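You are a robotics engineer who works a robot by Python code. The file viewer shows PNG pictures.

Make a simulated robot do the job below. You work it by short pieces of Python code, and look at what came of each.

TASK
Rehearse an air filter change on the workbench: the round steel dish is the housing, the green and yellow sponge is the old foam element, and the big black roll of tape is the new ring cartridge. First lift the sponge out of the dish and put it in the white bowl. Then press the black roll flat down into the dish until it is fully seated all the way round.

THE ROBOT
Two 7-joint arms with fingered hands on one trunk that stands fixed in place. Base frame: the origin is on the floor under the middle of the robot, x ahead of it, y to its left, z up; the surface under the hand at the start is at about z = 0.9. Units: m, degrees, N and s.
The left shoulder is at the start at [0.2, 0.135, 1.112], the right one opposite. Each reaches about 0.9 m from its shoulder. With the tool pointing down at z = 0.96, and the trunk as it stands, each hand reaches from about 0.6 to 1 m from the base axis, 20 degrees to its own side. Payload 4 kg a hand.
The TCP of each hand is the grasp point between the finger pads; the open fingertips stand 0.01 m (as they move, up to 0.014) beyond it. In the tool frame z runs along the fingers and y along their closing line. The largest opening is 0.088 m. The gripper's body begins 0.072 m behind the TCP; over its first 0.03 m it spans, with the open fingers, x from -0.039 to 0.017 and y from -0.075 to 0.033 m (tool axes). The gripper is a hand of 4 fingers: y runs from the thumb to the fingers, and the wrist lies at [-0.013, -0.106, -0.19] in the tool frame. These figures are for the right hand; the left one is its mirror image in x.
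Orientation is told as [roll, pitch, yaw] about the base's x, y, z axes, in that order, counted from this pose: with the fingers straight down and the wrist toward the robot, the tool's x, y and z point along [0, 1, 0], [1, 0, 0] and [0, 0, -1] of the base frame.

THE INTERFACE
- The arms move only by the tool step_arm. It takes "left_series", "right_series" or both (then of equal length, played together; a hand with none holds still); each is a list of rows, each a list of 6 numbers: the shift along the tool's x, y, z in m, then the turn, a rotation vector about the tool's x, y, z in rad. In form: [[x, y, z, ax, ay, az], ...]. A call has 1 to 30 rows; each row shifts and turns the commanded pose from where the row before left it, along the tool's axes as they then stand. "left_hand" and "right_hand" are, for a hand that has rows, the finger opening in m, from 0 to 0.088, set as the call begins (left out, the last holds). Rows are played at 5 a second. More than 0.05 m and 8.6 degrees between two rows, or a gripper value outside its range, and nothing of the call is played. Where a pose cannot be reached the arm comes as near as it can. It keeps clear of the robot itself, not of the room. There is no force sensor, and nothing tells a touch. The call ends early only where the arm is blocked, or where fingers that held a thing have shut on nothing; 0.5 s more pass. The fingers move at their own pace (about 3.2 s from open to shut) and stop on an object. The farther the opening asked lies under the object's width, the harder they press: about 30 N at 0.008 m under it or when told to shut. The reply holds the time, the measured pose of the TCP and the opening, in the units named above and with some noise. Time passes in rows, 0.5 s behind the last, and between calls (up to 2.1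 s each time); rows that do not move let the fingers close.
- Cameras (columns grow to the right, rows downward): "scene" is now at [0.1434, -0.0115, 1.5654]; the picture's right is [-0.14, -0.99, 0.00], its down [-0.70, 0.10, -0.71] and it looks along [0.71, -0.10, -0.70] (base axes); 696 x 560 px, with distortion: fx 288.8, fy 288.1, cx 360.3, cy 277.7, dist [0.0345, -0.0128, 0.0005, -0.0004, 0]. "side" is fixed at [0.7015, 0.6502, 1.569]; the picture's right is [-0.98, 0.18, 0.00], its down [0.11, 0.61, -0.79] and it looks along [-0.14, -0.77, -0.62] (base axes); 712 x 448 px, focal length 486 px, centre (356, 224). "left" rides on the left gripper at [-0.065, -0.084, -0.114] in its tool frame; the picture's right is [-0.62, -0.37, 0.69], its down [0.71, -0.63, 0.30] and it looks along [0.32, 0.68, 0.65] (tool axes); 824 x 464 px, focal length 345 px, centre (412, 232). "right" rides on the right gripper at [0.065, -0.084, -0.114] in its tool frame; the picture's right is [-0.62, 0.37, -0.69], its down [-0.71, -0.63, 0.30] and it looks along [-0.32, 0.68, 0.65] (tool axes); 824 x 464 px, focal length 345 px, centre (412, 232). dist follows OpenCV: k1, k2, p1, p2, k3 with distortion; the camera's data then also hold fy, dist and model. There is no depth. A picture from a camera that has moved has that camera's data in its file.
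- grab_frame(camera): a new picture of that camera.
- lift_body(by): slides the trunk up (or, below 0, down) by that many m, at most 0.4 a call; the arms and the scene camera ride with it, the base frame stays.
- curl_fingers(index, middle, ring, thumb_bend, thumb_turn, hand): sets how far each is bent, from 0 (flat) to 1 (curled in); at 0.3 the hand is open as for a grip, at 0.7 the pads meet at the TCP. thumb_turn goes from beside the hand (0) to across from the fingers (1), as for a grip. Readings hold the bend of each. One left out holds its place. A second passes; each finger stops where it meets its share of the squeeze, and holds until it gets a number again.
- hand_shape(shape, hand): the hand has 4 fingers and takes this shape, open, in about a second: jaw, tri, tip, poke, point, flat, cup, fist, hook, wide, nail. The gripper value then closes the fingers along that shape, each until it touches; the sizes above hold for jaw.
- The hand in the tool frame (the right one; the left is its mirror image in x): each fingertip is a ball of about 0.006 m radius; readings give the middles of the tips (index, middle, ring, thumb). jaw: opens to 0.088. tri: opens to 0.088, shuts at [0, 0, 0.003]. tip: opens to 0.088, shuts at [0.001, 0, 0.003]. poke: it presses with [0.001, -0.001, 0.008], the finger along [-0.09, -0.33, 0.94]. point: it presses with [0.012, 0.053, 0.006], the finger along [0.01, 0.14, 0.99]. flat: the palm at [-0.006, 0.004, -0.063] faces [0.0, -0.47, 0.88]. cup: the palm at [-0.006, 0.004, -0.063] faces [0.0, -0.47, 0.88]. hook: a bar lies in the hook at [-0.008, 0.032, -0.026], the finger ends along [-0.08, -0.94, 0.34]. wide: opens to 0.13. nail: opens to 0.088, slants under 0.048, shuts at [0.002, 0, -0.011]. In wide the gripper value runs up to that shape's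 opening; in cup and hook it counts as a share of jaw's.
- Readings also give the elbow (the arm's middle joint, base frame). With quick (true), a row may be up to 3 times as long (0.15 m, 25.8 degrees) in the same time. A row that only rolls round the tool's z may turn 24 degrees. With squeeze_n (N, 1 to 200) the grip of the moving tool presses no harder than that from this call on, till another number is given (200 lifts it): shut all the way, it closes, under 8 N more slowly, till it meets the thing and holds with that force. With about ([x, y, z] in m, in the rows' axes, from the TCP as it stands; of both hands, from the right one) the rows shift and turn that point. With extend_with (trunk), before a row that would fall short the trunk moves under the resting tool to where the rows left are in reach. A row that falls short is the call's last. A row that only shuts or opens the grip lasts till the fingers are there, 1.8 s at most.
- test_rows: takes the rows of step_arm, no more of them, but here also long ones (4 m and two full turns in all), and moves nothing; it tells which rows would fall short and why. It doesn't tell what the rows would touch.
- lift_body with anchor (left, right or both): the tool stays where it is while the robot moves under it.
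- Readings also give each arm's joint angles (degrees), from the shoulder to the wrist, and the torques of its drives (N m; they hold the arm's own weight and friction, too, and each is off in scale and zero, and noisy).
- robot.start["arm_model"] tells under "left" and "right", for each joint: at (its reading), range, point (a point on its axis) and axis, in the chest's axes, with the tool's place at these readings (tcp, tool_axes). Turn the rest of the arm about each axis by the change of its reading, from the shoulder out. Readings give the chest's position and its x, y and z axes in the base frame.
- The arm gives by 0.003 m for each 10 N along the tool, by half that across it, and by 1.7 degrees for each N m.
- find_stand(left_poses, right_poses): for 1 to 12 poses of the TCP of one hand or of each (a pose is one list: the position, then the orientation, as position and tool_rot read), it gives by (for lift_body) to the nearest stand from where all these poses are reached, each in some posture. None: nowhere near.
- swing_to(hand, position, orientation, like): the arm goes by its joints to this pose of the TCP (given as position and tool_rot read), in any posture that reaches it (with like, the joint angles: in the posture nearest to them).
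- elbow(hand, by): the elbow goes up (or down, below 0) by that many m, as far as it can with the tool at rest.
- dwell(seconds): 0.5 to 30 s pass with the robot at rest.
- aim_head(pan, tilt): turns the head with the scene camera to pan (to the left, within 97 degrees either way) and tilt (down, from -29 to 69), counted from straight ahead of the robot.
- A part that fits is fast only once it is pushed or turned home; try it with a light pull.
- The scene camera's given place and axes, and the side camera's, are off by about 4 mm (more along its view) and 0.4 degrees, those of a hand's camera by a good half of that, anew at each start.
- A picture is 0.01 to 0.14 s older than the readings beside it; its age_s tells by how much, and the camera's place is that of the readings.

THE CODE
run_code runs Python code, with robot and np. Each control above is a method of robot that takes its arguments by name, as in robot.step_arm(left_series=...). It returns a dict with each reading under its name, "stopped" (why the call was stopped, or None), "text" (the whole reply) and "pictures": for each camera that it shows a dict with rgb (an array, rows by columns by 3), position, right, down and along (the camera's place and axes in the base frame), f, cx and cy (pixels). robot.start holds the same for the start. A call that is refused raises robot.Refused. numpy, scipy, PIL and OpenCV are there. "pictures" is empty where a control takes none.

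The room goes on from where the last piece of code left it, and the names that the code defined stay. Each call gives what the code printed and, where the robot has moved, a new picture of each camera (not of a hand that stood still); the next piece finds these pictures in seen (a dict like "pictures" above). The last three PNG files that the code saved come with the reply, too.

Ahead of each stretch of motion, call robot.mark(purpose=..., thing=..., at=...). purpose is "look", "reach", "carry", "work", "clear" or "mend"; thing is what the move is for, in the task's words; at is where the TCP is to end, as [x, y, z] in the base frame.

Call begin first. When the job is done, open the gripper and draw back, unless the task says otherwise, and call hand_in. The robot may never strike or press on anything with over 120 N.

Request:
begin()

```text
The code runs in /workdir/runs/start0.
time: 0.0
left_position: [0.5498, 0.268, 1.272]
left_tool_rot: [0.0, 0.1, 0.1]
left_opening: 0.0877
left_shape: jaw
left_bend: [0.3, 0.3, 0.3, 0.3, 0.97]
left_fingertips: [[-0.0058, 0.0491, 0.0015], [0.0091, 0.0497, 0.0028], [0.0231, 0.0503, -0.0001], [-0.0007, -0.0497, 0.002]]
left_joint angles: [15.0, -12.2, -12.8, 110.2, 18.3, 49.9, -36.2]
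left_joint torques: [0.18, -4.72, 0.45, -6.74, 0.33, -0.37, 0.03]
left_elbow: [0.1565, 0.1326, 1.4746]
right_position: [0.5919, -0.228, 1.27]
right_tool_rot: [0.0, 0.2, 0.0]
right_opening: 0.0877
right_shape: jaw
right_bend: [0.3, 0.3, 0.3, 0.3, 0.97]
right_fingertips: [[0.0056, 0.0496, 0.0028], [-0.0089, 0.0494, 0.0032], [-0.0225, 0.0504, -0.0003], [0.0002, -0.05, 0.0011]]
right_joint angles: [18.7, -8.6, -1.4, 107.5, 16.2, 47.0, -27.6]
right_joint torques: [-0.09, -5.88, 0.11, -6.22, 0.19, -0.43, 0.0]
right_elbow: [0.1833, -0.1314, 1.4748]
trunk travel left (down, up): [-0.567, 0.203]
chest position: [0.201, -0.0003, 1.112]
chest axes: [[1.0, -0.0002, -0.001], [0.0002, 1.0, 0.0], [0.001, 0.0, 1.0]]
head pan, tilt: [-8.0, 44.5]
at 0 s; pictures: scene, right, left, side
```

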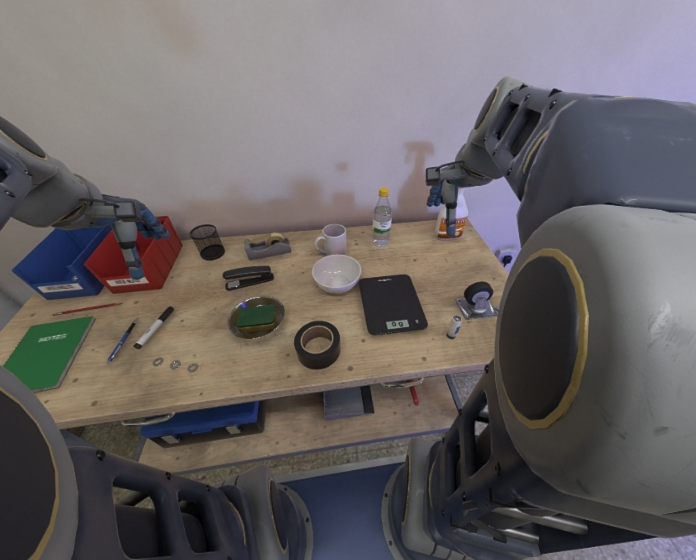

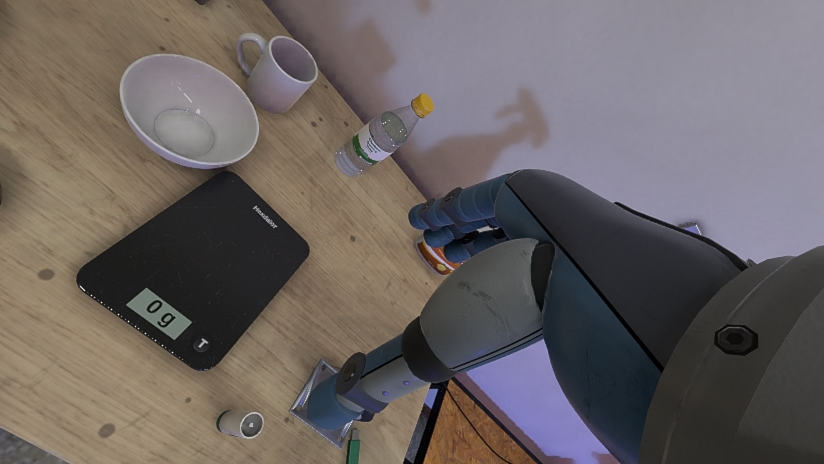

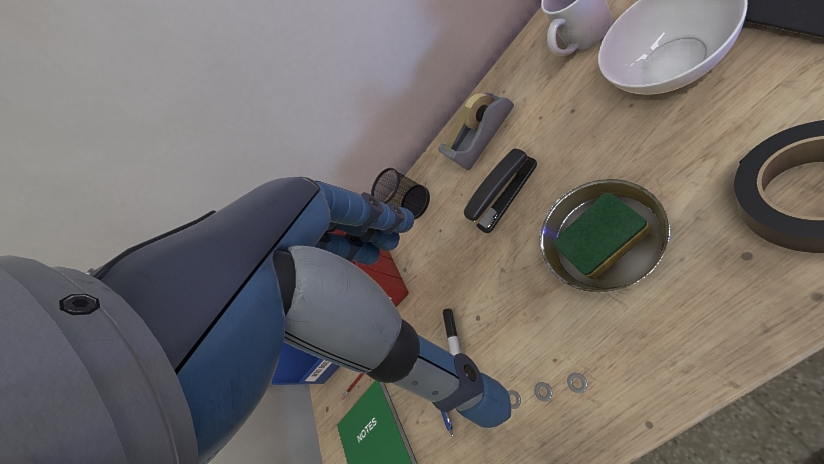

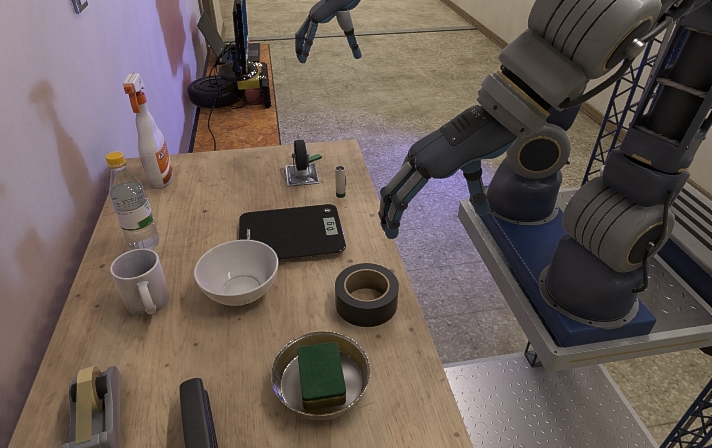

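```python
import cv2, numpy as np
from PIL import Image
S=robot.start
print(S.keys())
P=S['pictures']
for k,v in P.items():
    print(k,{a:(b if a!='rgb' else b.shape) for a,b in v.items()})
print(S['arm_model'])
def crop(p,x0,y0,x1,y1,s,name,grid=True):
    im=p['rgb'][y0:y1,x0:x1]
    im=cv2.resize(im,None,fx=s,fy=s,interpolation=cv2.INTER_CUBIC).copy()
    if grid:
        for x in range((x0//20+1)*20,x1,20):
            X=int((x-x0+0.5)*s); cv2.line(im,(X,0),(X,8),(255,255,0),1); cv2.putText(im,str(x),(X-12,20),0,0.4,(255,255,0),1)
        for y in range((y0//20+1)*20,y1,20):
            Y=int((y-y0+0.5)*s); cv2.line(im,(0,Y),(8,Y),(255,255,0),1); cv2.putText(im,str(y),(10,Y+4),0,0.4,(255,255,0),1)
    Image.fromarray(im).save(name)
crop(P['side'],180,220,420,440,5,'a.png')
crop(P['left'],520,100,824,310,4,'b.png')
crop(P['scene'],210,240,380,380,7,'c.png')
```

```text
dict_keys(['stopped', 'text', 'time', 'left_position', 'left_tool_rot', 'left_opening', 'left_shape', 'left_bend', 'left_fingertips', 'left_joint angles', 'left_joint torques', 'left_elbow', 'right_position', 'right_tool_rot', 'right_opening', 'right_shape', 'right_bend', 'right_fingertips', 'right_joint angles', 'right_joint torques', 'right_elbow', 'trunk travel left (down, up)', 'chest position', 'chest axes', 'head pan, tilt', 'pictures', 'arm_model'])
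scene {'position': array([ 0.1434, -0.0115,  1.5654]), 'right': array([-1.397e-01, -9.902e-01,  2.000e-04]), 'down': array([-0.6952,  0.098 , -0.7121]), 'along': array([ 0.7051, -0.0996, -0.7021]), 'f': 288.8, 'cx': 360.3, 'cy': 277.7, 'fy': 288.1, 'dist': array([ 0.0345, -0.0128,  0.0005, -0.0004,  0.    ]), 'model': 'radial', 'age_s': 0.054, 'rgb': (560, 696, 3)}
right {'position': array([ 0.507 , -0.1632,  1.3842]), 'right': array([ 0.3679, -0.6192,  0.6937]), 'down': array([-0.6315, -0.714 , -0.3024]), 'along': array([ 0.6825, -0.3268, -0.6537]), 'f': 345.1, 'cx': 412.0, 'cy': 232.0, 'age_s': 0.036, 'rgb': (464, 824, 3)}
left {'position': array([0.4676, 0.2023, 1.3861]), 'right': array([-0.3704, -0.6202, -0.6915]), 'down': array([-0.6296,  0.715 , -0.304 ]), 'along': array([ 0.6829,  0.3228, -0.6553]), 'f': 345.1, 'cx': 412.0, 'cy': 232.0, 'age_s': 0.049, 'rgb': (464, 824, 3)}
side {'position': array([0.7015, 0.6502, 1.569 ]), 'right': array([-0.9838,  0.1793,  0.    ]), 'down': array([ 0.1104,  0.6061, -0.7877]), 'along': array([-0.1412, -0.7749, -0.6161]), 'f': 485.5, 'cx': 356.0, 'cy': 224.0, 'age_s': 0.099, 'rgb': (448, 712, 3)}
{'left': {'at': [14.99, -12.24, -12.83, 110.15, 18.31, 49.92, -36.2], 'range': [[-124.0, 124.0], [-84.0, 118.0], [-147.0, 147.0], [2.0, 147.0], [-164.0, 164.0], [-115.0, 115.0], [-172.0, 172.0]], 'point': [[-0.001, 0.135, -0.1495], [-0.0012, 0.135, 0.0005], [-0.0234, 0.129, 0.1061], [-0.0434, 0.1323, 0.3603], [0.0505, 0.1824, 0.3824], [0.242, 0.2806, 0.3516], [0.2842, 0.2806, 0.2957]], 'axis': [[-0.001, 0.0, 1.0], [-0.2586, 0.966, -0.0003], [0.2058, 0.0549, -0.9771], [-0.4617, 0.8857, -0.0475], [-0.8809, -0.4516, 0.1417], [-0.4711, 0.8072, -0.3558], [-0.6026, 0.0001, 0.798]], 'slides': [False, False, False, False, False, False, False], 'tcp':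 [0.3481, 0.268, 0.1619], 'tool_axes': [[0.0003, 1.0, 0.0001], [1.0, -0.0003, 0.001], [0.001, 0.0001, -1.0]]}, 'right': {'at': [18.71, -8.55, -1.41, 107.46, 16.16, 46.99, -27.59], 'range': [[-124.0, 124.0], [-84.0, 118.0], [-147.0, 147.0], [2.0, 147.0], [-164.0, 164.0], [-115.0, 115.0], [-172.0, 172.0]], 'point': [[-0.001, -0.135, -0.1495], [-0.0012, -0.135, 0.0005], [-0.0165, -0.1299, 0.1074], [-0.018, -0.1304, 0.3624], [0.0823, -0.1672, 0.3832], [0.284, -0.2409, 0.3498], [0.3261, -0.2409, 0.2939]], 'axis': [[0.001, 0.0, -1.0], [0.3208, 0.9471, 0.0004], [-0.1419, 0.0477, 0.9887], [0.3438, 0.939, 0.004], [0.9281, -0.3391, -0.1539], [0.37, 0.8862, 0.2789], [0.6025, -0.0004, -0.7981]], 'slides': [False, False, False, False, False, False, False], 'tcp': [0.39, -0.2284, 0.16], 'tool_axes': [[0.0004, 1.0, -0.0001], [1.0, -0.0004, 0.0009], [0.0009, -0.0001, -1.0]]}}
at 0 s; pictures: a.png, b.png, c.png
```

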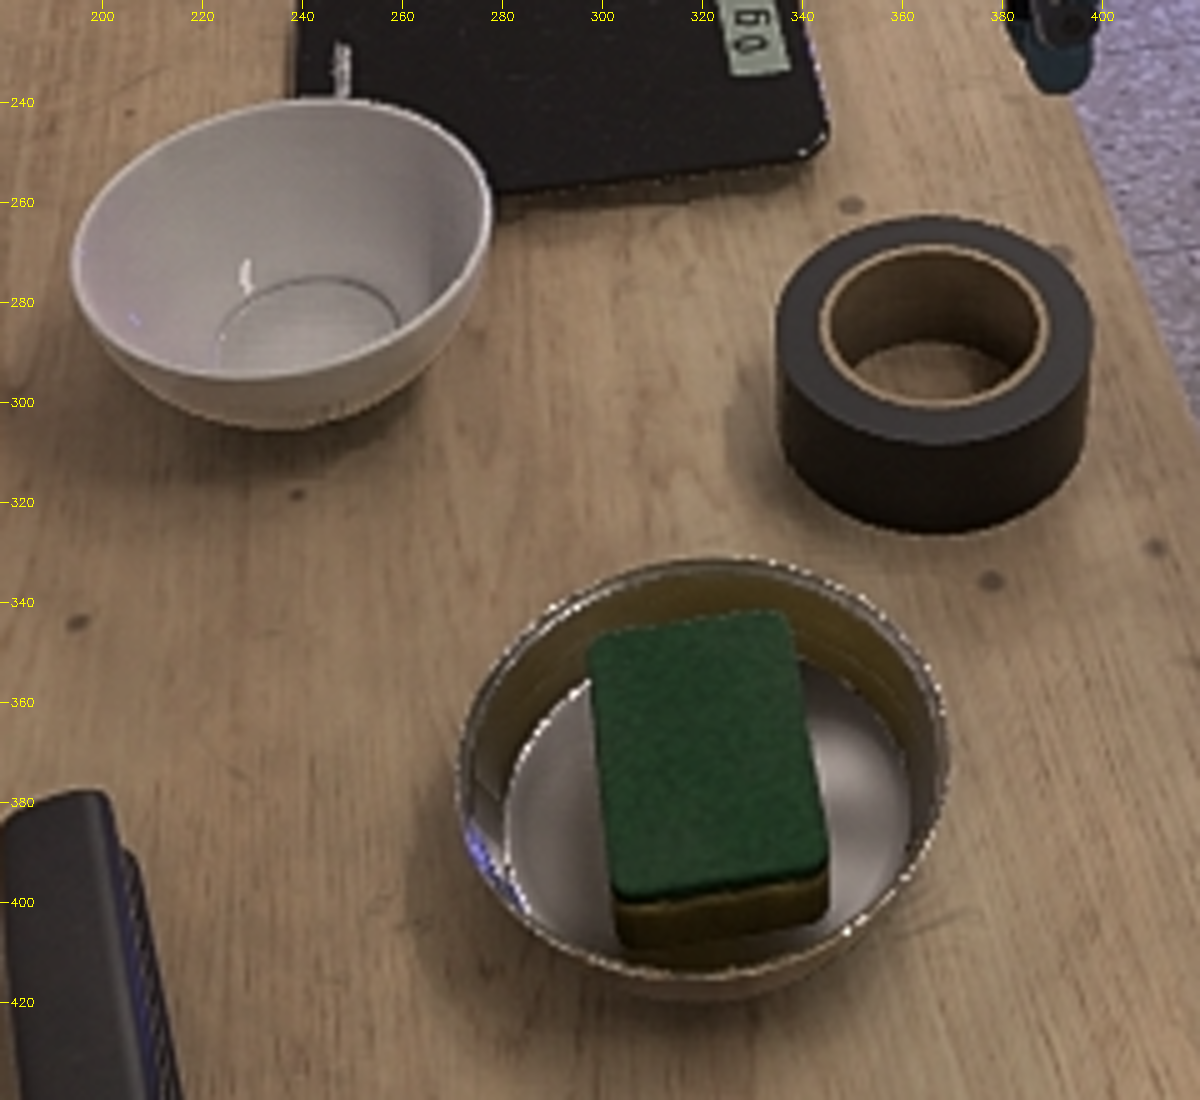

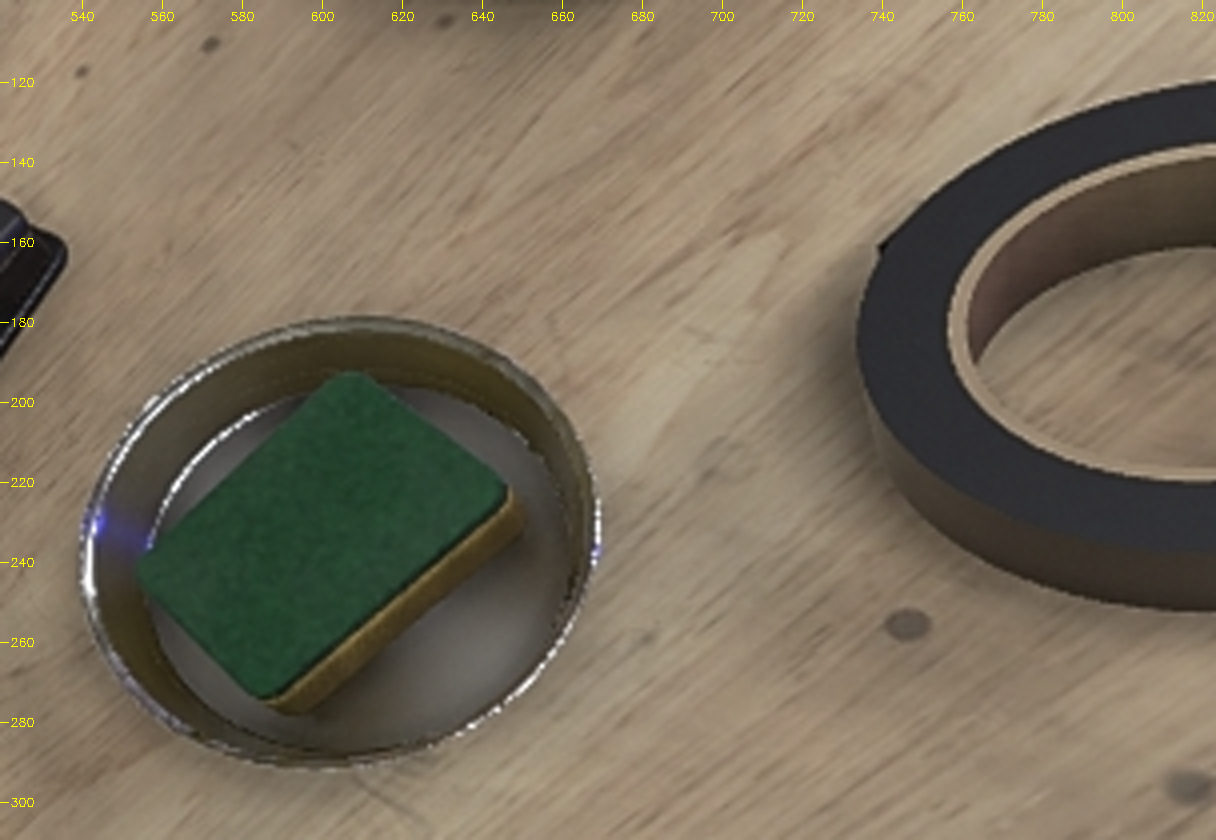

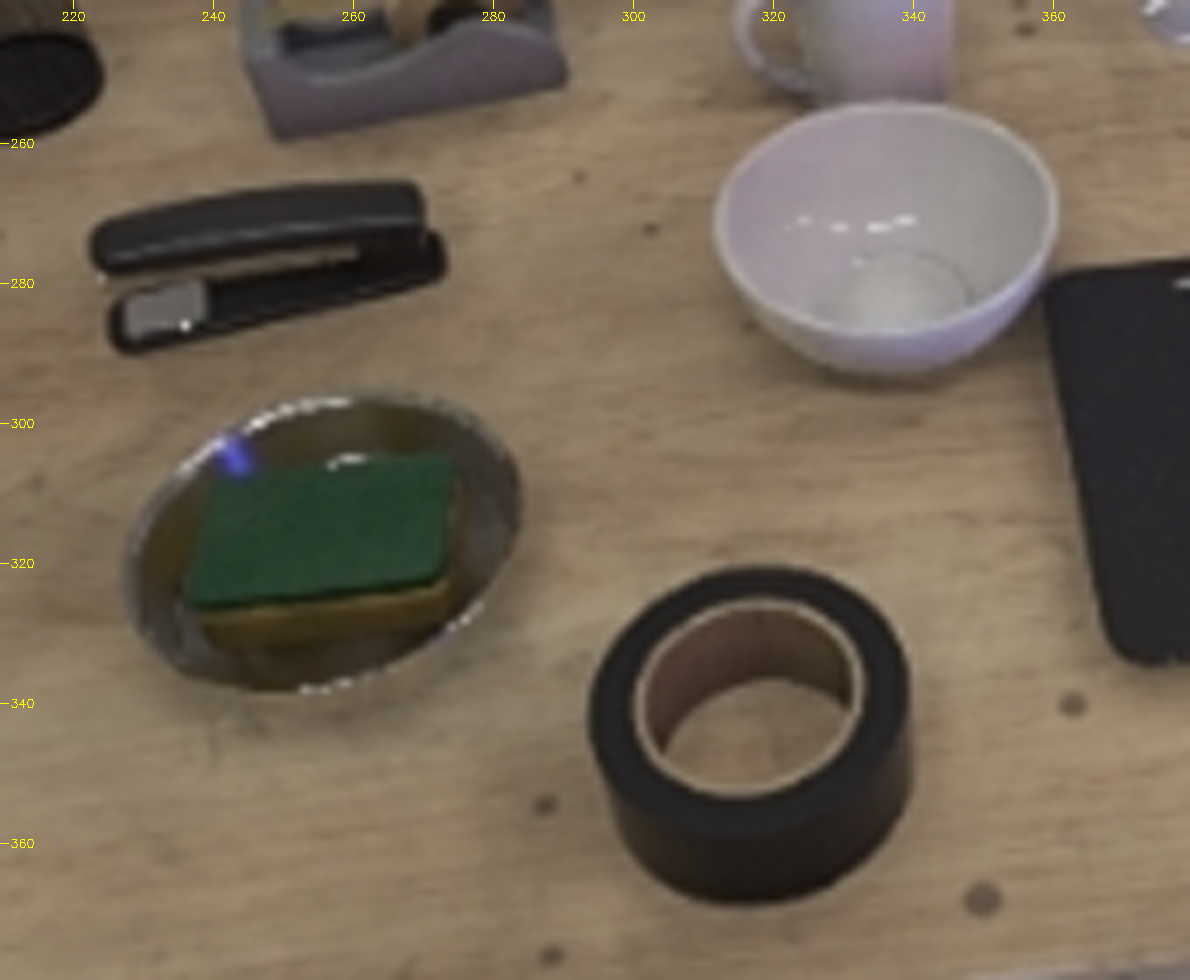

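```python
from scipy.optimize import least_squares
from scipy.spatial.transform import Rotation as Rot
def ray(p,u,v):
    if 'dist' in p:
        K=np.array([[p['f'],0,p['cx']],[0,p['fy'],p['cy']],[0,0,1]])
        x,y=cv2.undistortPoints(np.array([[[u,v]]],float),K,p['dist'])[0,0]
    else:
        x=(u-p['cx'])/p['f'];y=(v-p['cy'])/p['f']
    d=p['right']*x+p['down']*y+p['along'];return d/np.linalg.norm(d)
def proj(p,X):
    X=np.atleast_2d(X)-p['position']
    x=X@p['right']/(X@p['along']);y=X@p['down']/(X@p['along'])
    if 'dist' in p:
        k1,k2,p1,p2,k3=p['dist'];r2=x*x+y*y;g=1+k1*r2+k2*r2*r2
        x,y=x*g+2*p1*x*y+p2*(r2+2*x*x),y*g+p1*(r2+2*y*y)+2*p2*x*y
    return np.c_[p['cx']+p['f']*x,p['cy']+p.get('fy',p['f'])*y]
def onz(p,u,v,z):
    d=ray(p,u,v);return p['position']+d*(z-p['position'][2])/d[2]
def tri(obs):
    A=np.zeros((3,3));b=np.zeros(3)
    for p,(u,v) in obs:
        d=ray(p,u,v);M=np.eye(3)-np.outer(d,d);A+=M;b+=M@p['position']
    X=np.linalg.solve(A,b)
    return X,[np.round(proj(p,X)[0]-uv,1) for p,uv in obs]
sd=lambda X,Y:(180+X/5,220+Y/5)
lf=lambda X,Y:(520+X/4,100+Y/4)
sc=lambda X,Y:(210+X/7,240+Y/7)
np.set_printoptions(precision=4,suppress=True)
print(tri([(P['side'],sd(992,582)),(P['left'],lf(908,625)),(P['scene'],sc(545,805))]))
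print(tri([(P['side'],sd(1157,548)),(P['left'],lf(1190,788)),(P['scene'],sc(551,957))]))
print(tri([(P['side'],sd(851,206)),(P['right'],(46,274.5)),(P['scene'],sc(1073,705))]))
print(tri([(P['side'],sd(1058,255)),(P['right'],(107,431)),(P['scene'],sc(983,899))]))
print('sponge')
for a,b,c in [((585,637),(352,362),(452,452)),((785,605),(515,490),(440,582)),((830,868),(265,708),(183,610)),((610,905),(130,568),(215,475))]:
    print(tri([(P['side'],sd(*a)),(P['left'],lf(*b)),(P['scene'],sc(*c))]))
def fitc(obs,x0):
    def res(q):
        r=[]
        for p,pts in obs:
            for u,v in pts:
                X=onz(p,u,v,q[2]);r.append(np.hypot(*(X[:2]-q[:2]))-q[3])
        return r
    s=least_squares(res,x0);return s.x,np.round(s.fun*1000,1)
dish=[(P['side'],[sd(*a) for a in [(720,557),(456,780),(950,750),(700,982),(550,606),(880,620),(850,935),(530,925)]]),
(P['left'],[lf(*a) for a in [(360,316),(80,570),(601,530),(330,770),(150,402),(520,372),(520,695),(160,715)]]),
(P['scene'],[sc(*a) for a in [(360,393),(123,580),(523,500),(290,695),(180,468),(470,622),(470,420)]])]
print('dish',fitc(dish,[.65,.15,.93,.07]))
roll=[(P['side'],[sd(*a) for a in [(935,214),(775,330),(1095,330),(935,443)]]),
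(P['left'],[lf(*a) for a in [(1210,80),(857,330),(1000,148),(1000,510),(1200,553)]]),
(P['scene'],[sc(*a) for a in [(770,565),(588,720),(910,680),(740,835)]])]
print('roll',fitc(roll,[.58,.0,.95,.055]))
rin=[(P['side'],[sd(*a) for a in [(935,251),(830,325),(1040,325),(935,399)]]),
(P['left'],[lf(*a) for a in [(1210,157),(968,325),(1200,468),(1060,206),(1050,432)]]),
(P['scene'],[sc(*a) for a in [(760,607),(643,705),(856,685),(740,789)]])]
print('roll in',fitc(rin,[.58,.0,.95,.04]))
bowl=[(P['side'],[sd(*a) for a in [(330,97),(71,265),(494,205),(230,381)]]),
(P['scene'],[sc(*a) for a in [(890,100),(713,220),(1058,210),(880,337)]]),
(P['right'],[(120,90),(165,54),(259,128),(215,165)])]
print('bowl',fitc(bowl,[.78,-.05,.95,.07]))
```

```text
(array([0.5661, 0.119 , 0.8909]), [array([-0.7,  0.5]), array([3.2, 3.2]), array([ 0.4, -1.2])])
(array([0.5054, 0.1147, 0.8903]), [array([-0.7,  0.7]), array([4.6, 3.8]), array([ 0.4, -1.3])])
(array([ 0.5799, -0.0807,  0.8909]), [array([0.3, 0.5]), array([-0.3,  1.8]), array([-0.3, -0.7])])
(array([ 0.5033, -0.1228,  0.8519]), [array([-10. , -13.2]), array([-105.9,  -59.3]), array([32.5,  2.5])])
sponge
(array([0.7067, 0.1528, 0.9365]), [array([-0.1,  0.3]), array([1.6, 3. ]), array([ 0.6, -1.4])])
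(array([0.642 , 0.1534, 0.9366]), [array([0.1, 1.1]), array([3.1, 2.5]), array([ 0.4, -1.7])])
(array([0.643 , 0.2477, 0.9344]), [array([0. , 0.7]), array([1.5, 2.6]), array([ 0.7, -1.4])])
(array([0.7086, 0.2468, 0.9343]), [array([-0.8,  0. ]), array([1.6, 2.6]), array([ 0.3, -1.1])])
dish (array([0.6752, 0.1994, 0.9313, 0.0752]), array([ 2.2, -0.4,  1.3, -0.2,  2.5,  0.1,  0.8, -1.7,  3.6,  4.1, -3. ,
       -3.5,  6.4, -1.1, -4.1, -1.6, -5.8,  2.1, -1.7,  3.7, -1.4,  3.9,
       -6.2]))
roll (array([0.5709, 0.0374, 0.9397, 0.0584]), array([-0.3, -1.6,  0.9, -0.4,  2.3,  2.8,  3.4, -1. , -2.8, -4.6,  1.1,
       -1.8,  1.9]))
roll in (array([0.5705, 0.0372, 0.9393, 0.0387]), array([-0.9, -1.6,  0.4, -1.3,  2.3,  2.9, -3. ,  3.2, -0.9, -3.7,  1.3,
       -2. ,  3.2]))
bowl (array([ 0.7974, -0.0299,  0.9604,  0.0756]), array([ 1.7,  1.7, -1. , -1.2, -3.4, -0.6,  0.3,  3.9, -2.1,  2.6,  1.6,
       -3.5]))
at 0 s; pictures: none, as the robot has not moved
```

```python
R0=np.array([[0,1,0],[1,0,0],[0,0,-1.]]).T
def Rof(rpy): return Rot.from_euler('xyz',rpy,degrees=True).as_matrix()@R0
def rpyof(R): return Rot.from_matrix(R@R0.T).as_euler('xyz',degrees=True)
def tips(S,h): return np.array(S[h+'_position'])+np.array(S[h+'_fingertips'])@Rof(S[h+'_tool_rot']).T
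def cropm(p,x0,y0,x1,y1,s,pts=None,lines=None):
    im=cv2.resize(p['rgb'][y0:y1,x0:x1],None,fx=s,fy=s,interpolation=cv2.INTER_CUBIC).copy()
    if pts is not None:
        for u,v in proj(p,pts): cv2.circle(im,(int((u-x0)*s),int((v-y0)*s)),2,(255,0,0),-1)
    if lines is not None:
        for L in lines:
            uv=(proj(p,L)-[x0,y0])*s
            for a in uv: cv2.circle(im,(int(a[0]),int(a[1])),1,(0,255,255),-1)
    return im
T=np.r_[tips(S,'left'),tips(S,'right')]
ims=[cropm(P['side'],370,160,510,250,5,T),cropm(P['side'],260,0,400,90,5,T),cropm(P['scene'],70,195,210,285,5,T),cropm(P['scene'],380,155,520,245,5,T)]
Image.fromarray(np.vstack([np.hstack(ims[:2]),np.hstack(ims[2:])])).save('a.png')
def ortho(p,z,x0=0.45,x1=1.0,y0=-0.45,y1=0.6,res=0.001):
    xs=np.arange(x1,x0,-res);ys=np.arange(y1,y0,-res)
    YY,XX=np.meshgrid(ys,xs)
    W=np.c_[XX.ravel(),YY.ravel(),np.full(XX.size,z)]
    uv=proj(p,W)-0.5
    uv[(W-p['position'])@p['along']<0.02]=-10
    uv=uv.reshape(*XX.shape,2).astype(np.float32)
    return cv2.remap(p['rgb'],uv[...,0],uv[...,1],cv2.INTER_CUBIC)
O={k:ortho(P[k],0.895) for k in P}
Image.fromarray(np.vstack([O['scene'],O['side']])).save('b.png')
Image.fromarray(np.vstack([O['left'],O['right']])).save('c.png')
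```

```text
at 0 s; pictures: a.png, b.png, c.png
```

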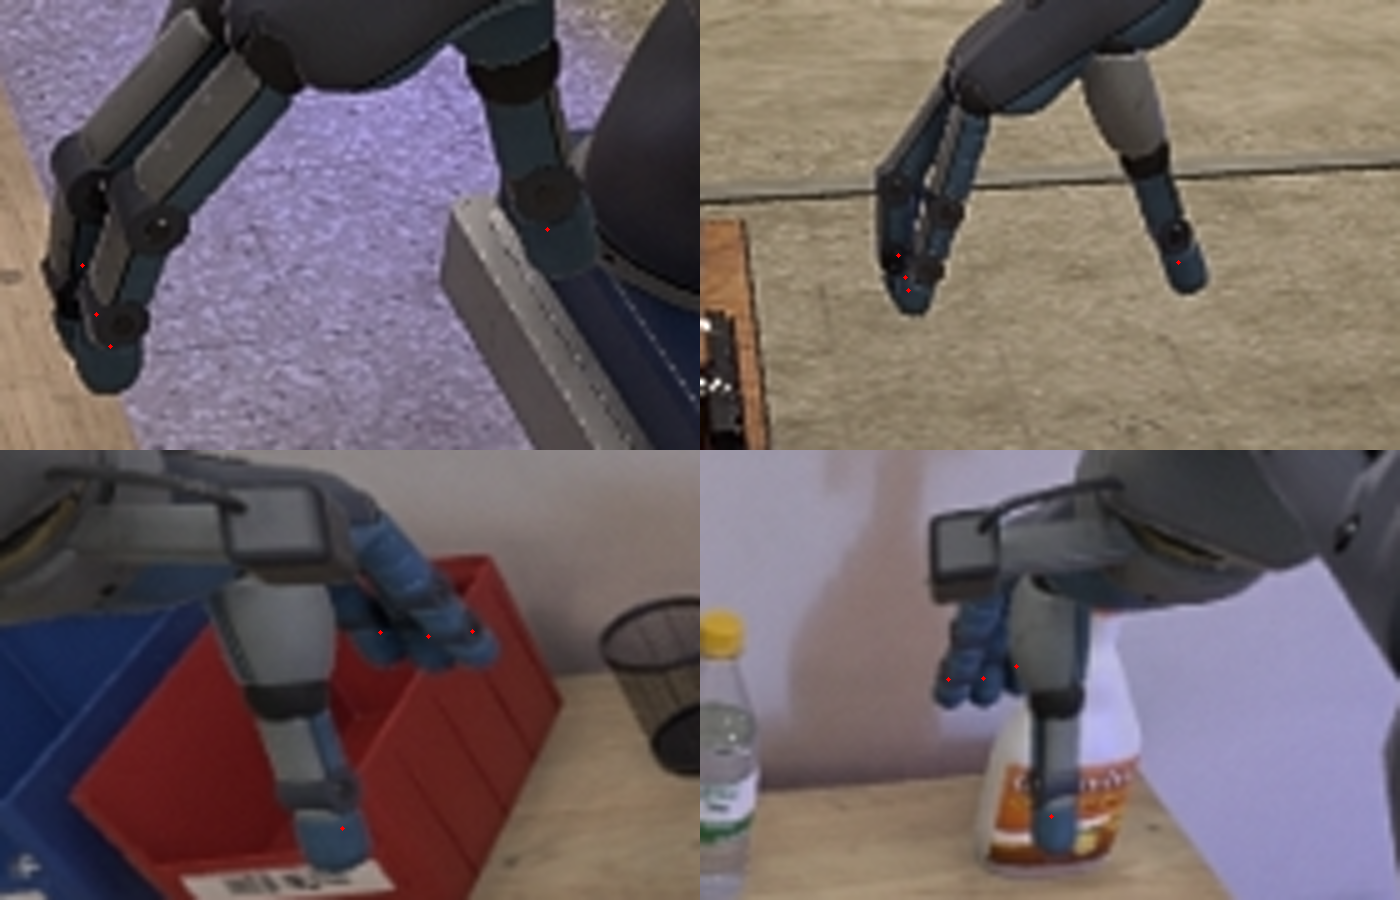

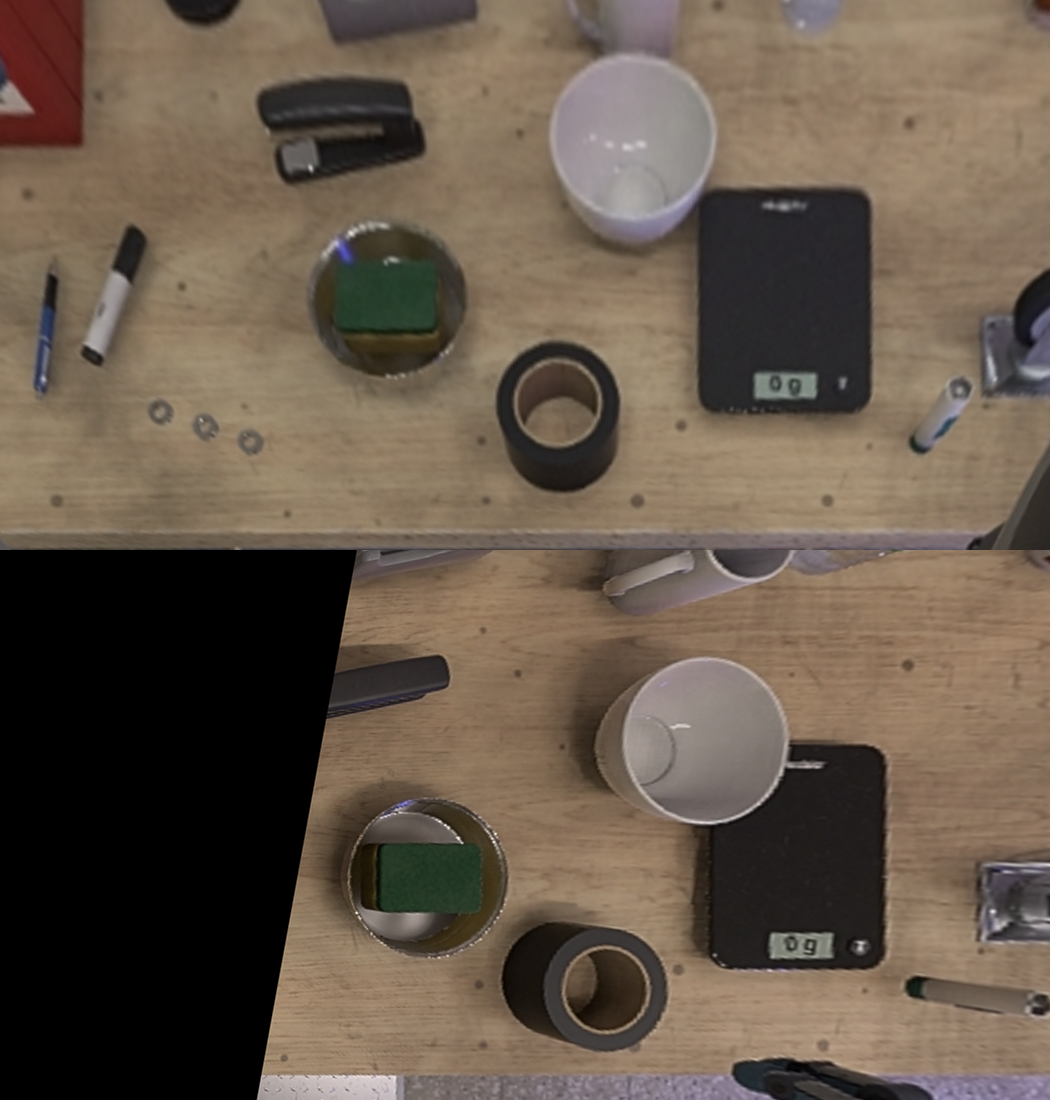

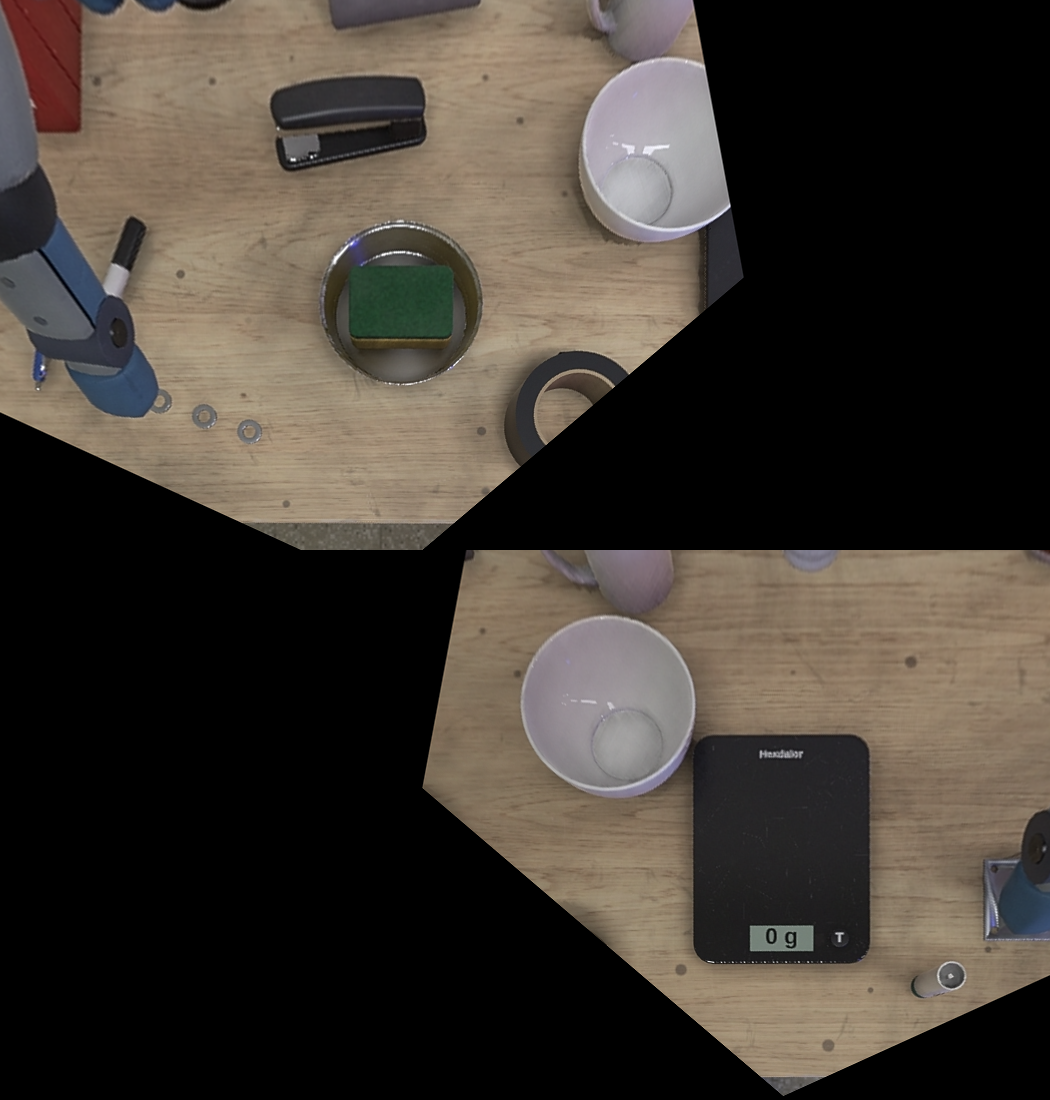

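```python
kn={
'A':dict(scene=(482,441),side=(479,435),left=(481,431)),
'B':dict(scene=(486,500),side=(483,494)),
'C':dict(scene=(681,426),side=(678,420),right=(681,420)),
'D':dict(scene=(828,500),side=(823,495),right=(828,495)),
'E':dict(scene=(909,123),side=(908,115),right=(911,112)),
'F':dict(scene=(520,133),side=(518,124),left=(520,121),right=(517,124)),
'G':dict(scene=(485,91),side=(483,80),left=(485,77),right=(482,81)),
'H':dict(scene=(287,513),side=(284,508),left=(286,504)),
'I':dict(scene=(182,286),left=(180,274)),
'J':dict(side=(563,197),left=(564,193)),
'K':dict(side=(865,440),right=(870,440)),
'L':dict(scene=(213,95),left=(212,81)),
}
def refine(o,x,y,r=7):
    g=cv2.GaussianBlur(o.astype(np.float32).mean(2),(0,0),1.0)
    for _ in range(3):
        xi,yi=int(round(x)),int(round(y))
        w=g[yi-r:yi+r+1,xi-r:xi+r+1];bg=np.median(g[yi-r-4:yi+r+5,xi-r-4:xi+r+5])
        d=np.clip(bg-w-(bg-w.min())*0.45,0,None)
        Y,X=np.mgrid[-r:r+1,-r:r+1]
        x,y=xi+(d*X).sum()/d.sum(),yi+(d*Y).sum()/d.sum()
    return x,y
OBS=[]
for n,d in kn.items():
    for c,(x,y) in d.items():
        x2,y2=refine(O[c],x,y)
        if np.hypot(x2-x,y2-y)>2: print('far',n,c,x2,y2);x2,y2=x,y
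        OBS.append((n,c,proj(P[c],[1.0-y2*.001,0.6-x2*.001,0.895])[0]))
for n,d in {'W1':dict(scene=(205.5,426.5),left=(204.5,416.5)),'W2':dict(scene=(250.5,441.5),left=(249.5,432))}.items():
    kn[n]=d
    for c,(x,y) in d.items(): OBS.append((n,c,proj(P[c],[1.0-y*.001,0.6-x*.001,0.895])[0]))
cams=['scene','side','left','right'];names=list(kn)
def adj(p,q):
    B=np.c_[p['right'],p['down'],p['along']]
    B2=B@Rot.from_rotvec(q[3:]).as_matrix()
    r=dict(p);r['position']=p['position']+B@q[:3];r['right'],r['down'],r['along']=B2.T;return r
circ={'dish':dish,'roll':roll,'rin':rin,'bowl':bowl}
cname=lambda p:[k for k in P if P[k] is p][0]
def res(q):
    C={c:adj(P[c],q[6*i:6*i+6]) for i,c in enumerate(cams)}
    z=q[24];K=q[25:25+2*len(names)].reshape(-1,2);Q=q[25+2*len(names):].reshape(-1,4)
    r=[]
    for n,c,uv in OBS: r+=list((proj(C[c],np.r_[K[names.index(n)],z])[0]-uv)/0.35)
    for (k,ob),qq in zip(circ.items(),Q):
        for p,pts in ob:
            for u,v in pts:
                X=onz(C[cname(p)],u,v,qq[2]);r.append((np.hypot(*(X[:2]-qq[:2]))-qq[3])/0.001)
    for i,c in enumerate(cams):
        s=1 if i<2 else 0.55
        r+=list(q[6*i:6*i+3]/(np.array([.0025,.0025,.004])*s));r+=list(q[6*i+3:6*i+6]/np.radians(0.28*s))
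    return np.array(r)
K0=[[1-list(kn[n].values())[0][1]*.001,.6-list(kn[n].values())[0][0]*.001] for n in names]
q0=np.r_[np.zeros(24),0.895,np.ravel(K0),.675,.2,.93,.075,.57,.037,.94,.058,.57,.037,.94,.038,.8,-.03,.96,.075]
s=least_squares(res,q0,x_scale=0.003)
q=s.x;cov=np.linalg.inv(s.jac.T@s.jac);sg=np.sqrt(np.diag(cov))
print(s.cost,len(s.fun));print(q[:24].reshape(4,6));print('table',q[24],sg[24]);print(q[-16:].reshape(4,4));print(sg[-16:].reshape(4,4))
CQ={c:q[6*i:6*i+6] for i,c in enumerate(cams)}
C={c:adj(P[c],CQ[c]) for c in cams}
KN=dict(zip(names,q[25:25+2*len(names)].reshape(-1,2)));ZT=q[24]
for a,b,c in [((585,637),(352,362),(452,452)),((785,605),(515,490),(440,582)),((830,868),(265,708),(183,610)),((610,905),(130,568),(215,475))]:
    print(tri([(C['side'],sd(*a)),(C['left'],lf(*b)),(C['scene'],sc(*c))]))
print('dish bottom',fitc([(C['side'],[sd(*a) for a in [(505,840),(912,800),(550,715),(865,700),(590,680)]]),(C['left'],[lf(*a) for a in [(152,530),(250,412),(490,410),(570,560),(190,690),(190,465)]])],[.675,.2,.9,.063]))
print('bowl bottom',fitc([(C['side'],[sd(*a) for a in [(320,276),(218,345),(398,325),(255,295)]]),(C['right'],[(153,123),(178,108),(214,137),(192,155)]),(C['left'],[(690,38),(706,50),(637,72),(660,47)])],[.8,-.03,.9,.035]))
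```

```text
far J side 574.9291268458938 194.3054155675459
far J left 571.1578549907566 189.5940027172153
23.516869848075757 159
[[-0.0003 -0.0018  0.0012  0.0062 -0.      0.0014]
 [-0.0009  0.0015  0.0022  0.0049 -0.0009 -0.0021]
 [ 0.0001  0.0006 -0.0027 -0.0017  0.0005 -0.0013]
 [ 0.0001 -0.0001  0.0011 -0.001   0.0006  0.0027]]
table 0.8972009888459413 0.0025777118016419736
[[ 0.675   0.1992  0.9373  0.0748]
 [ 0.5717  0.0385  0.9456  0.0574]
 [ 0.5713  0.0383  0.9452  0.0378]
 [ 0.7993 -0.0306  0.9651  0.0753]]
[[0.0016 0.0013 0.0024 0.0004]
 [0.0014 0.0013 0.0025 0.0004]
 [0.0014 0.0013 0.0025 0.0003]
 [0.0021 0.0014 0.0023 0.0004]]
(array([0.7067, 0.1524, 0.9418]), [array([ 0.2, -0.2]), array([-0.8,  0.7]), array([ 0.4, -0. ])])
(array([0.6422, 0.1529, 0.9421]), [array([0.5, 0.6]), array([ 0.3, -0.2]), array([ 0.1, -0.4])])
(array([0.643 , 0.2467, 0.94  ]), [array([0.5, 0. ]), array([-0.9, -0.2]), array([0.3, 0.1])])
(array([0.7083, 0.2459, 0.9397]), [array([-0.5, -0.6]), array([-0.5,  0.3]), array([-0. ,  0.4])])
dish bottom (array([0.675 , 0.1994, 0.9101, 0.0633]), array([-0.6,  0.3, -0.6, -0.4, -0.4,  0.4,  1. ,  0.9, -0.2, -0.2, -0.2]))
bowl bottom (array([ 0.7994, -0.0289,  0.9084,  0.0354]), array([ 1.1, -2.2, -1. ,  0.4, -0.7, -1.4,  0.2, -0.2,  0.1,  0.9,  4.2,
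       -1.4]))
at 0 s; pictures: none, as the robot has not moved
```

```python
from scipy.spatial.transform import Slerp
CMD={h:(np.array(S[h+'_position']),Rof(S[h+'_tool_rot'])) for h in ('left','right')}
def rows_of(start,poses):
    p,R=start;rows=[]
    for p2,R2 in poses:
        rows.append([float(a) for a in np.r_[R.T@(p2-p),Rot.from_matrix(R.T@R2).as_rotvec()]]);p,R=p2,R2
    return rows
def bez(ctrl,t):
    c=[np.array(a,float) for a in ctrl]
    while len(c)>1: c=[(1-t)*a+t*b for a,b in zip(c[:-1],c[1:])]
    return c[0]
def path(start,ctrl,rpy=None,vmax=0.04,wmax=7,nmin=3,rspan=(0,1)):
    p,R=start;R2=R if rpy is None else Rof(rpy)
    ts=np.linspace(0,1,400);pts=np.array([bez([p]+list(ctrl),t) for t in ts])
    L=np.r_[0,np.cumsum(np.linalg.norm(np.diff(pts,axis=0),axis=1))]
    rv=Rot.from_matrix(R.T@R2).as_rotvec();ang=np.degrees(np.linalg.norm(rv))
    n=int(max(nmin,np.ceil(1.5*L[-1]/vmax),np.ceil(1.5*ang/wmax/(rspan[1]-rspan[0]))))
    out=[]
    for i in range(1,n+1):
        u=i/n;s=3*u*u-2*u**3
        pp=np.array([np.interp(s*L[-1],L,pts[:,k]) for k in range(3)])
        sr=np.clip((s-rspan[0])/(rspan[1]-rspan[0]),0,1)
        out.append((pp,R@Rot.from_rotvec(rv*sr).as_matrix()))
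    return out
def show(r,h):
    print('t',r['time'],'stopped',r['stopped'])
    for k in ('position','tool_rot','opening','bend','fingertips','joint angles','joint torques','elbow'): print(' ',h,k,r.get(h+'_'+k))
    print('  chest',r.get('chest position'),' cmd',CMD[h][0],rpyof(CMD[h][1]))
def go(h,poses,hand=None,**kw):
    global last
    a={h+'_series':rows_of(CMD[h],poses)}
    if hand is not None:a[h+'_hand']=hand
    r=robot.step_arm(**a,**kw);CMD[h]=poses[-1];last=r;show(r,h);return r
def pz(p,rpy): return (np.array(p,float),Rof(rpy))
def test(h,poses,start=None):
    r=robot.test_rows(**{h+'_series':rows_of(start or CMD[h],poses)});print(r['text']);return r
test('left',[pz([.675,.196,1.02],[0,0,0]),pz([.675,.196,.928],[0,0,0]),pz([.675,.196,1.03],[0,0,0]),pz([.799,-.033,1.03],[0,0,-20]),pz([.799,-.033,.94],[0,0,-20]),pz([.799,-.033,1.05],[0,0,-20]),pz([.619,.038,1.02],[0,0,-10]),pz([.619,.038,.93],[0,0,-10]),pz([.572,.038,.93],[0,0,-10])])
test('right',[pz([.619,.038,1.02],[0,0,20]),pz([.619,.038,.93],[0,0,20]),pz([.572,.038,.92],[0,0,20]),pz([.572,.038,1.02],[0,0,20]),pz([.675,.2,1.02],[0,0,30]),pz([.675,.2,.93],[0,0,30]),pz([.72,.22,.93],[0,0,30])])
```

```text
every row is in reach
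left fingertips at the last pose, as now bent (base frame): [[0.619, 0.024, 0.929], [0.623, 0.038, 0.928], [0.625, 0.052, 0.931], [0.522, 0.047, 0.93]]
every row is in reach
right fingertips at the last pose, as now bent (base frame): [[0.761, 0.248, 0.93], [0.769, 0.237, 0.929], [0.776, 0.225, 0.932], [0.677, 0.195, 0.93]]
at 0 s; pictures: scene, side
```

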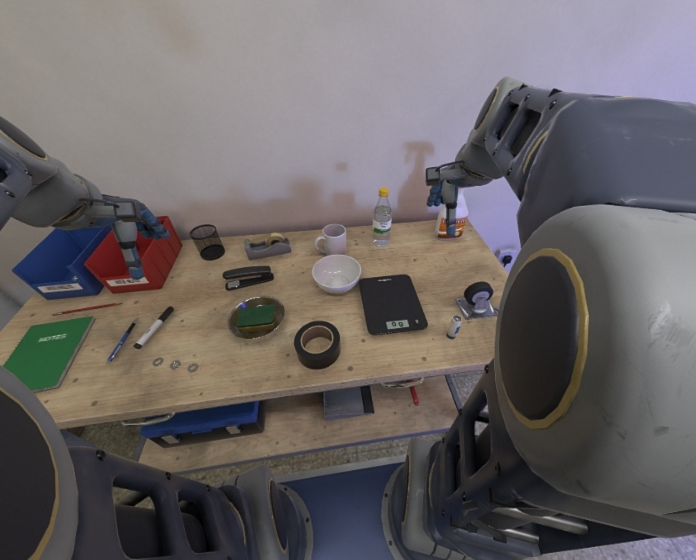

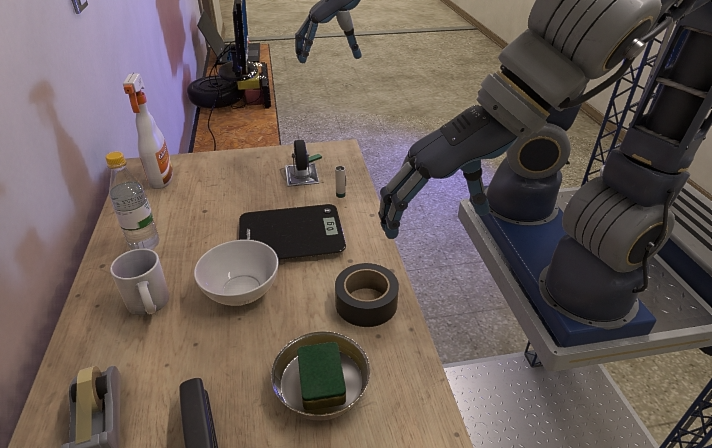

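```python
robot.mark(purpose="reach",thing="green and yellow sponge",at=[0.675,0.195,0.928])
ps=path(CMD['left'],[[.675,.195,1.15],[.675,.195,0.985]],[0,0,0],vmax=0.045)
print(len(ps))
r=go('left',ps,hand=0.084)
```

```text
12
t 3.5 stopped None
  left position [0.6747, 0.1945, 0.9848]
  left tool_rot [0.0, 0.1, 0.1]
  left opening 0.0839
  left bend [0.32, 0.32, 0.32, 0.03, 0.98]
  left fingertips [[-0.0044, 0.0469, 0.003], [0.0088, 0.0479, 0.0034], [0.023, 0.0477, -0.0005], [-0.0003, -0.0479, 0.0002]]
  left joint angles [35.9, 26.0, 29.2, 125.1, 43.8, -6.4, -58.4]
  left joint torques [0.58, -13.15, 2.05, -4.32, -0.06, -0.27, 0.06]
  left elbow [0.3632, 0.2312, 1.4205]
  chest [0.2012, -0.0002, 1.1119]  cmd [0.675 0.195 0.985] [-0.  0.  0.]
at 4 s; pictures: scene, left, side
```

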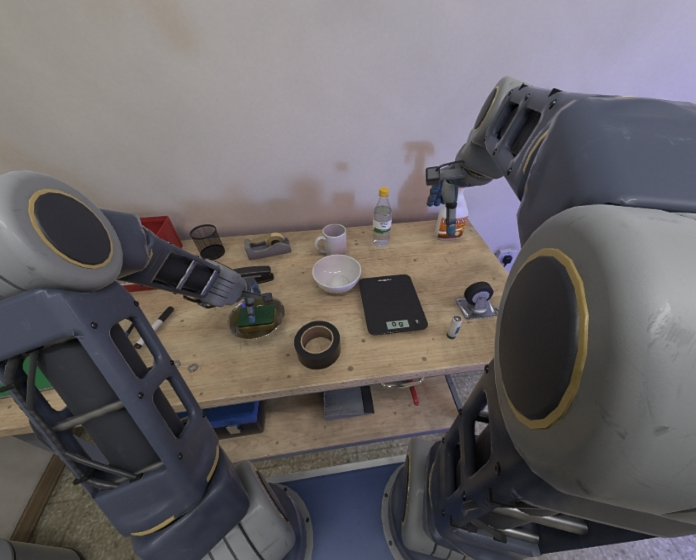

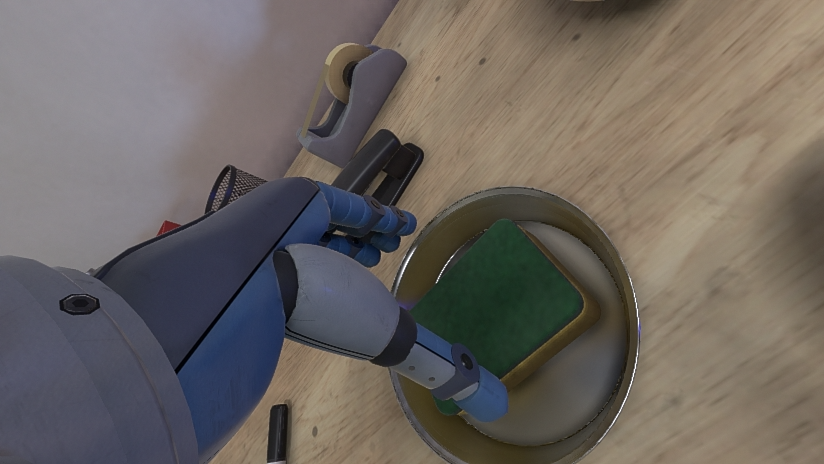

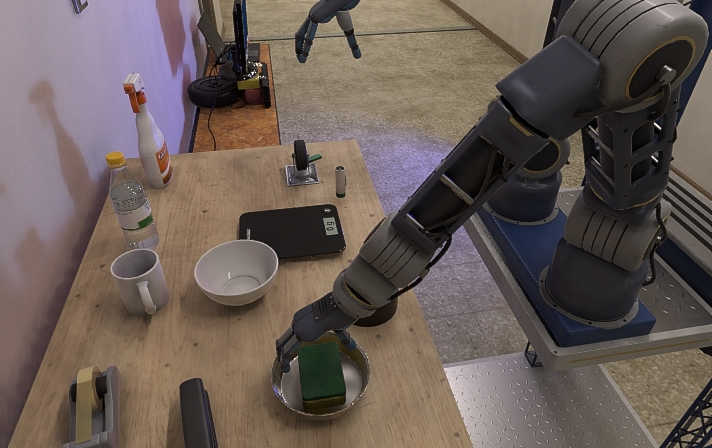

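```python
P1=dict(seen)
def circle(c,z,r,n=90):
    a=np.linspace(0,2*np.pi,n,endpoint=False);return np.c_[c[0]+r*np.cos(a),c[1]+r*np.sin(a),np.full(n,z)]
def poly(pts,n=15):
    pts=np.array(pts);return np.vstack([np.linspace(a,b,n) for a,b in zip(pts,np.roll(pts,-1,0))])
sp=poly([[.7067,.1524,.941],[.6422,.1529,.941],[.643,.2467,.941],[.7083,.2459,.941]])
L=[circle([.675,.1992],.9373,.0748),circle([.675,.1992],.910,.0633),sp,sp-[0,0,.03]]
cl=adj(P1['left'],CQ['left'])
Image.fromarray(cropm(cl,370,170,670,464,4,tips(r,'left'),L)).save('a.png')
print(proj(cl,np.array([np.r_[KN[k],ZT] for k in 'FG'])))
crop(P1['left'],420,20,600,100,6,'b.png')
Image.fromarray(cropm(adj(P1['side'],CQ['side']),250,290,400,440,6,tips(r,'left'),L)).save('c.png')
```

```text
[[484.2444  61.5675]
 [439.3716  78.771 ]]
at 4 s; pictures: a.png, b.png, c.png
```

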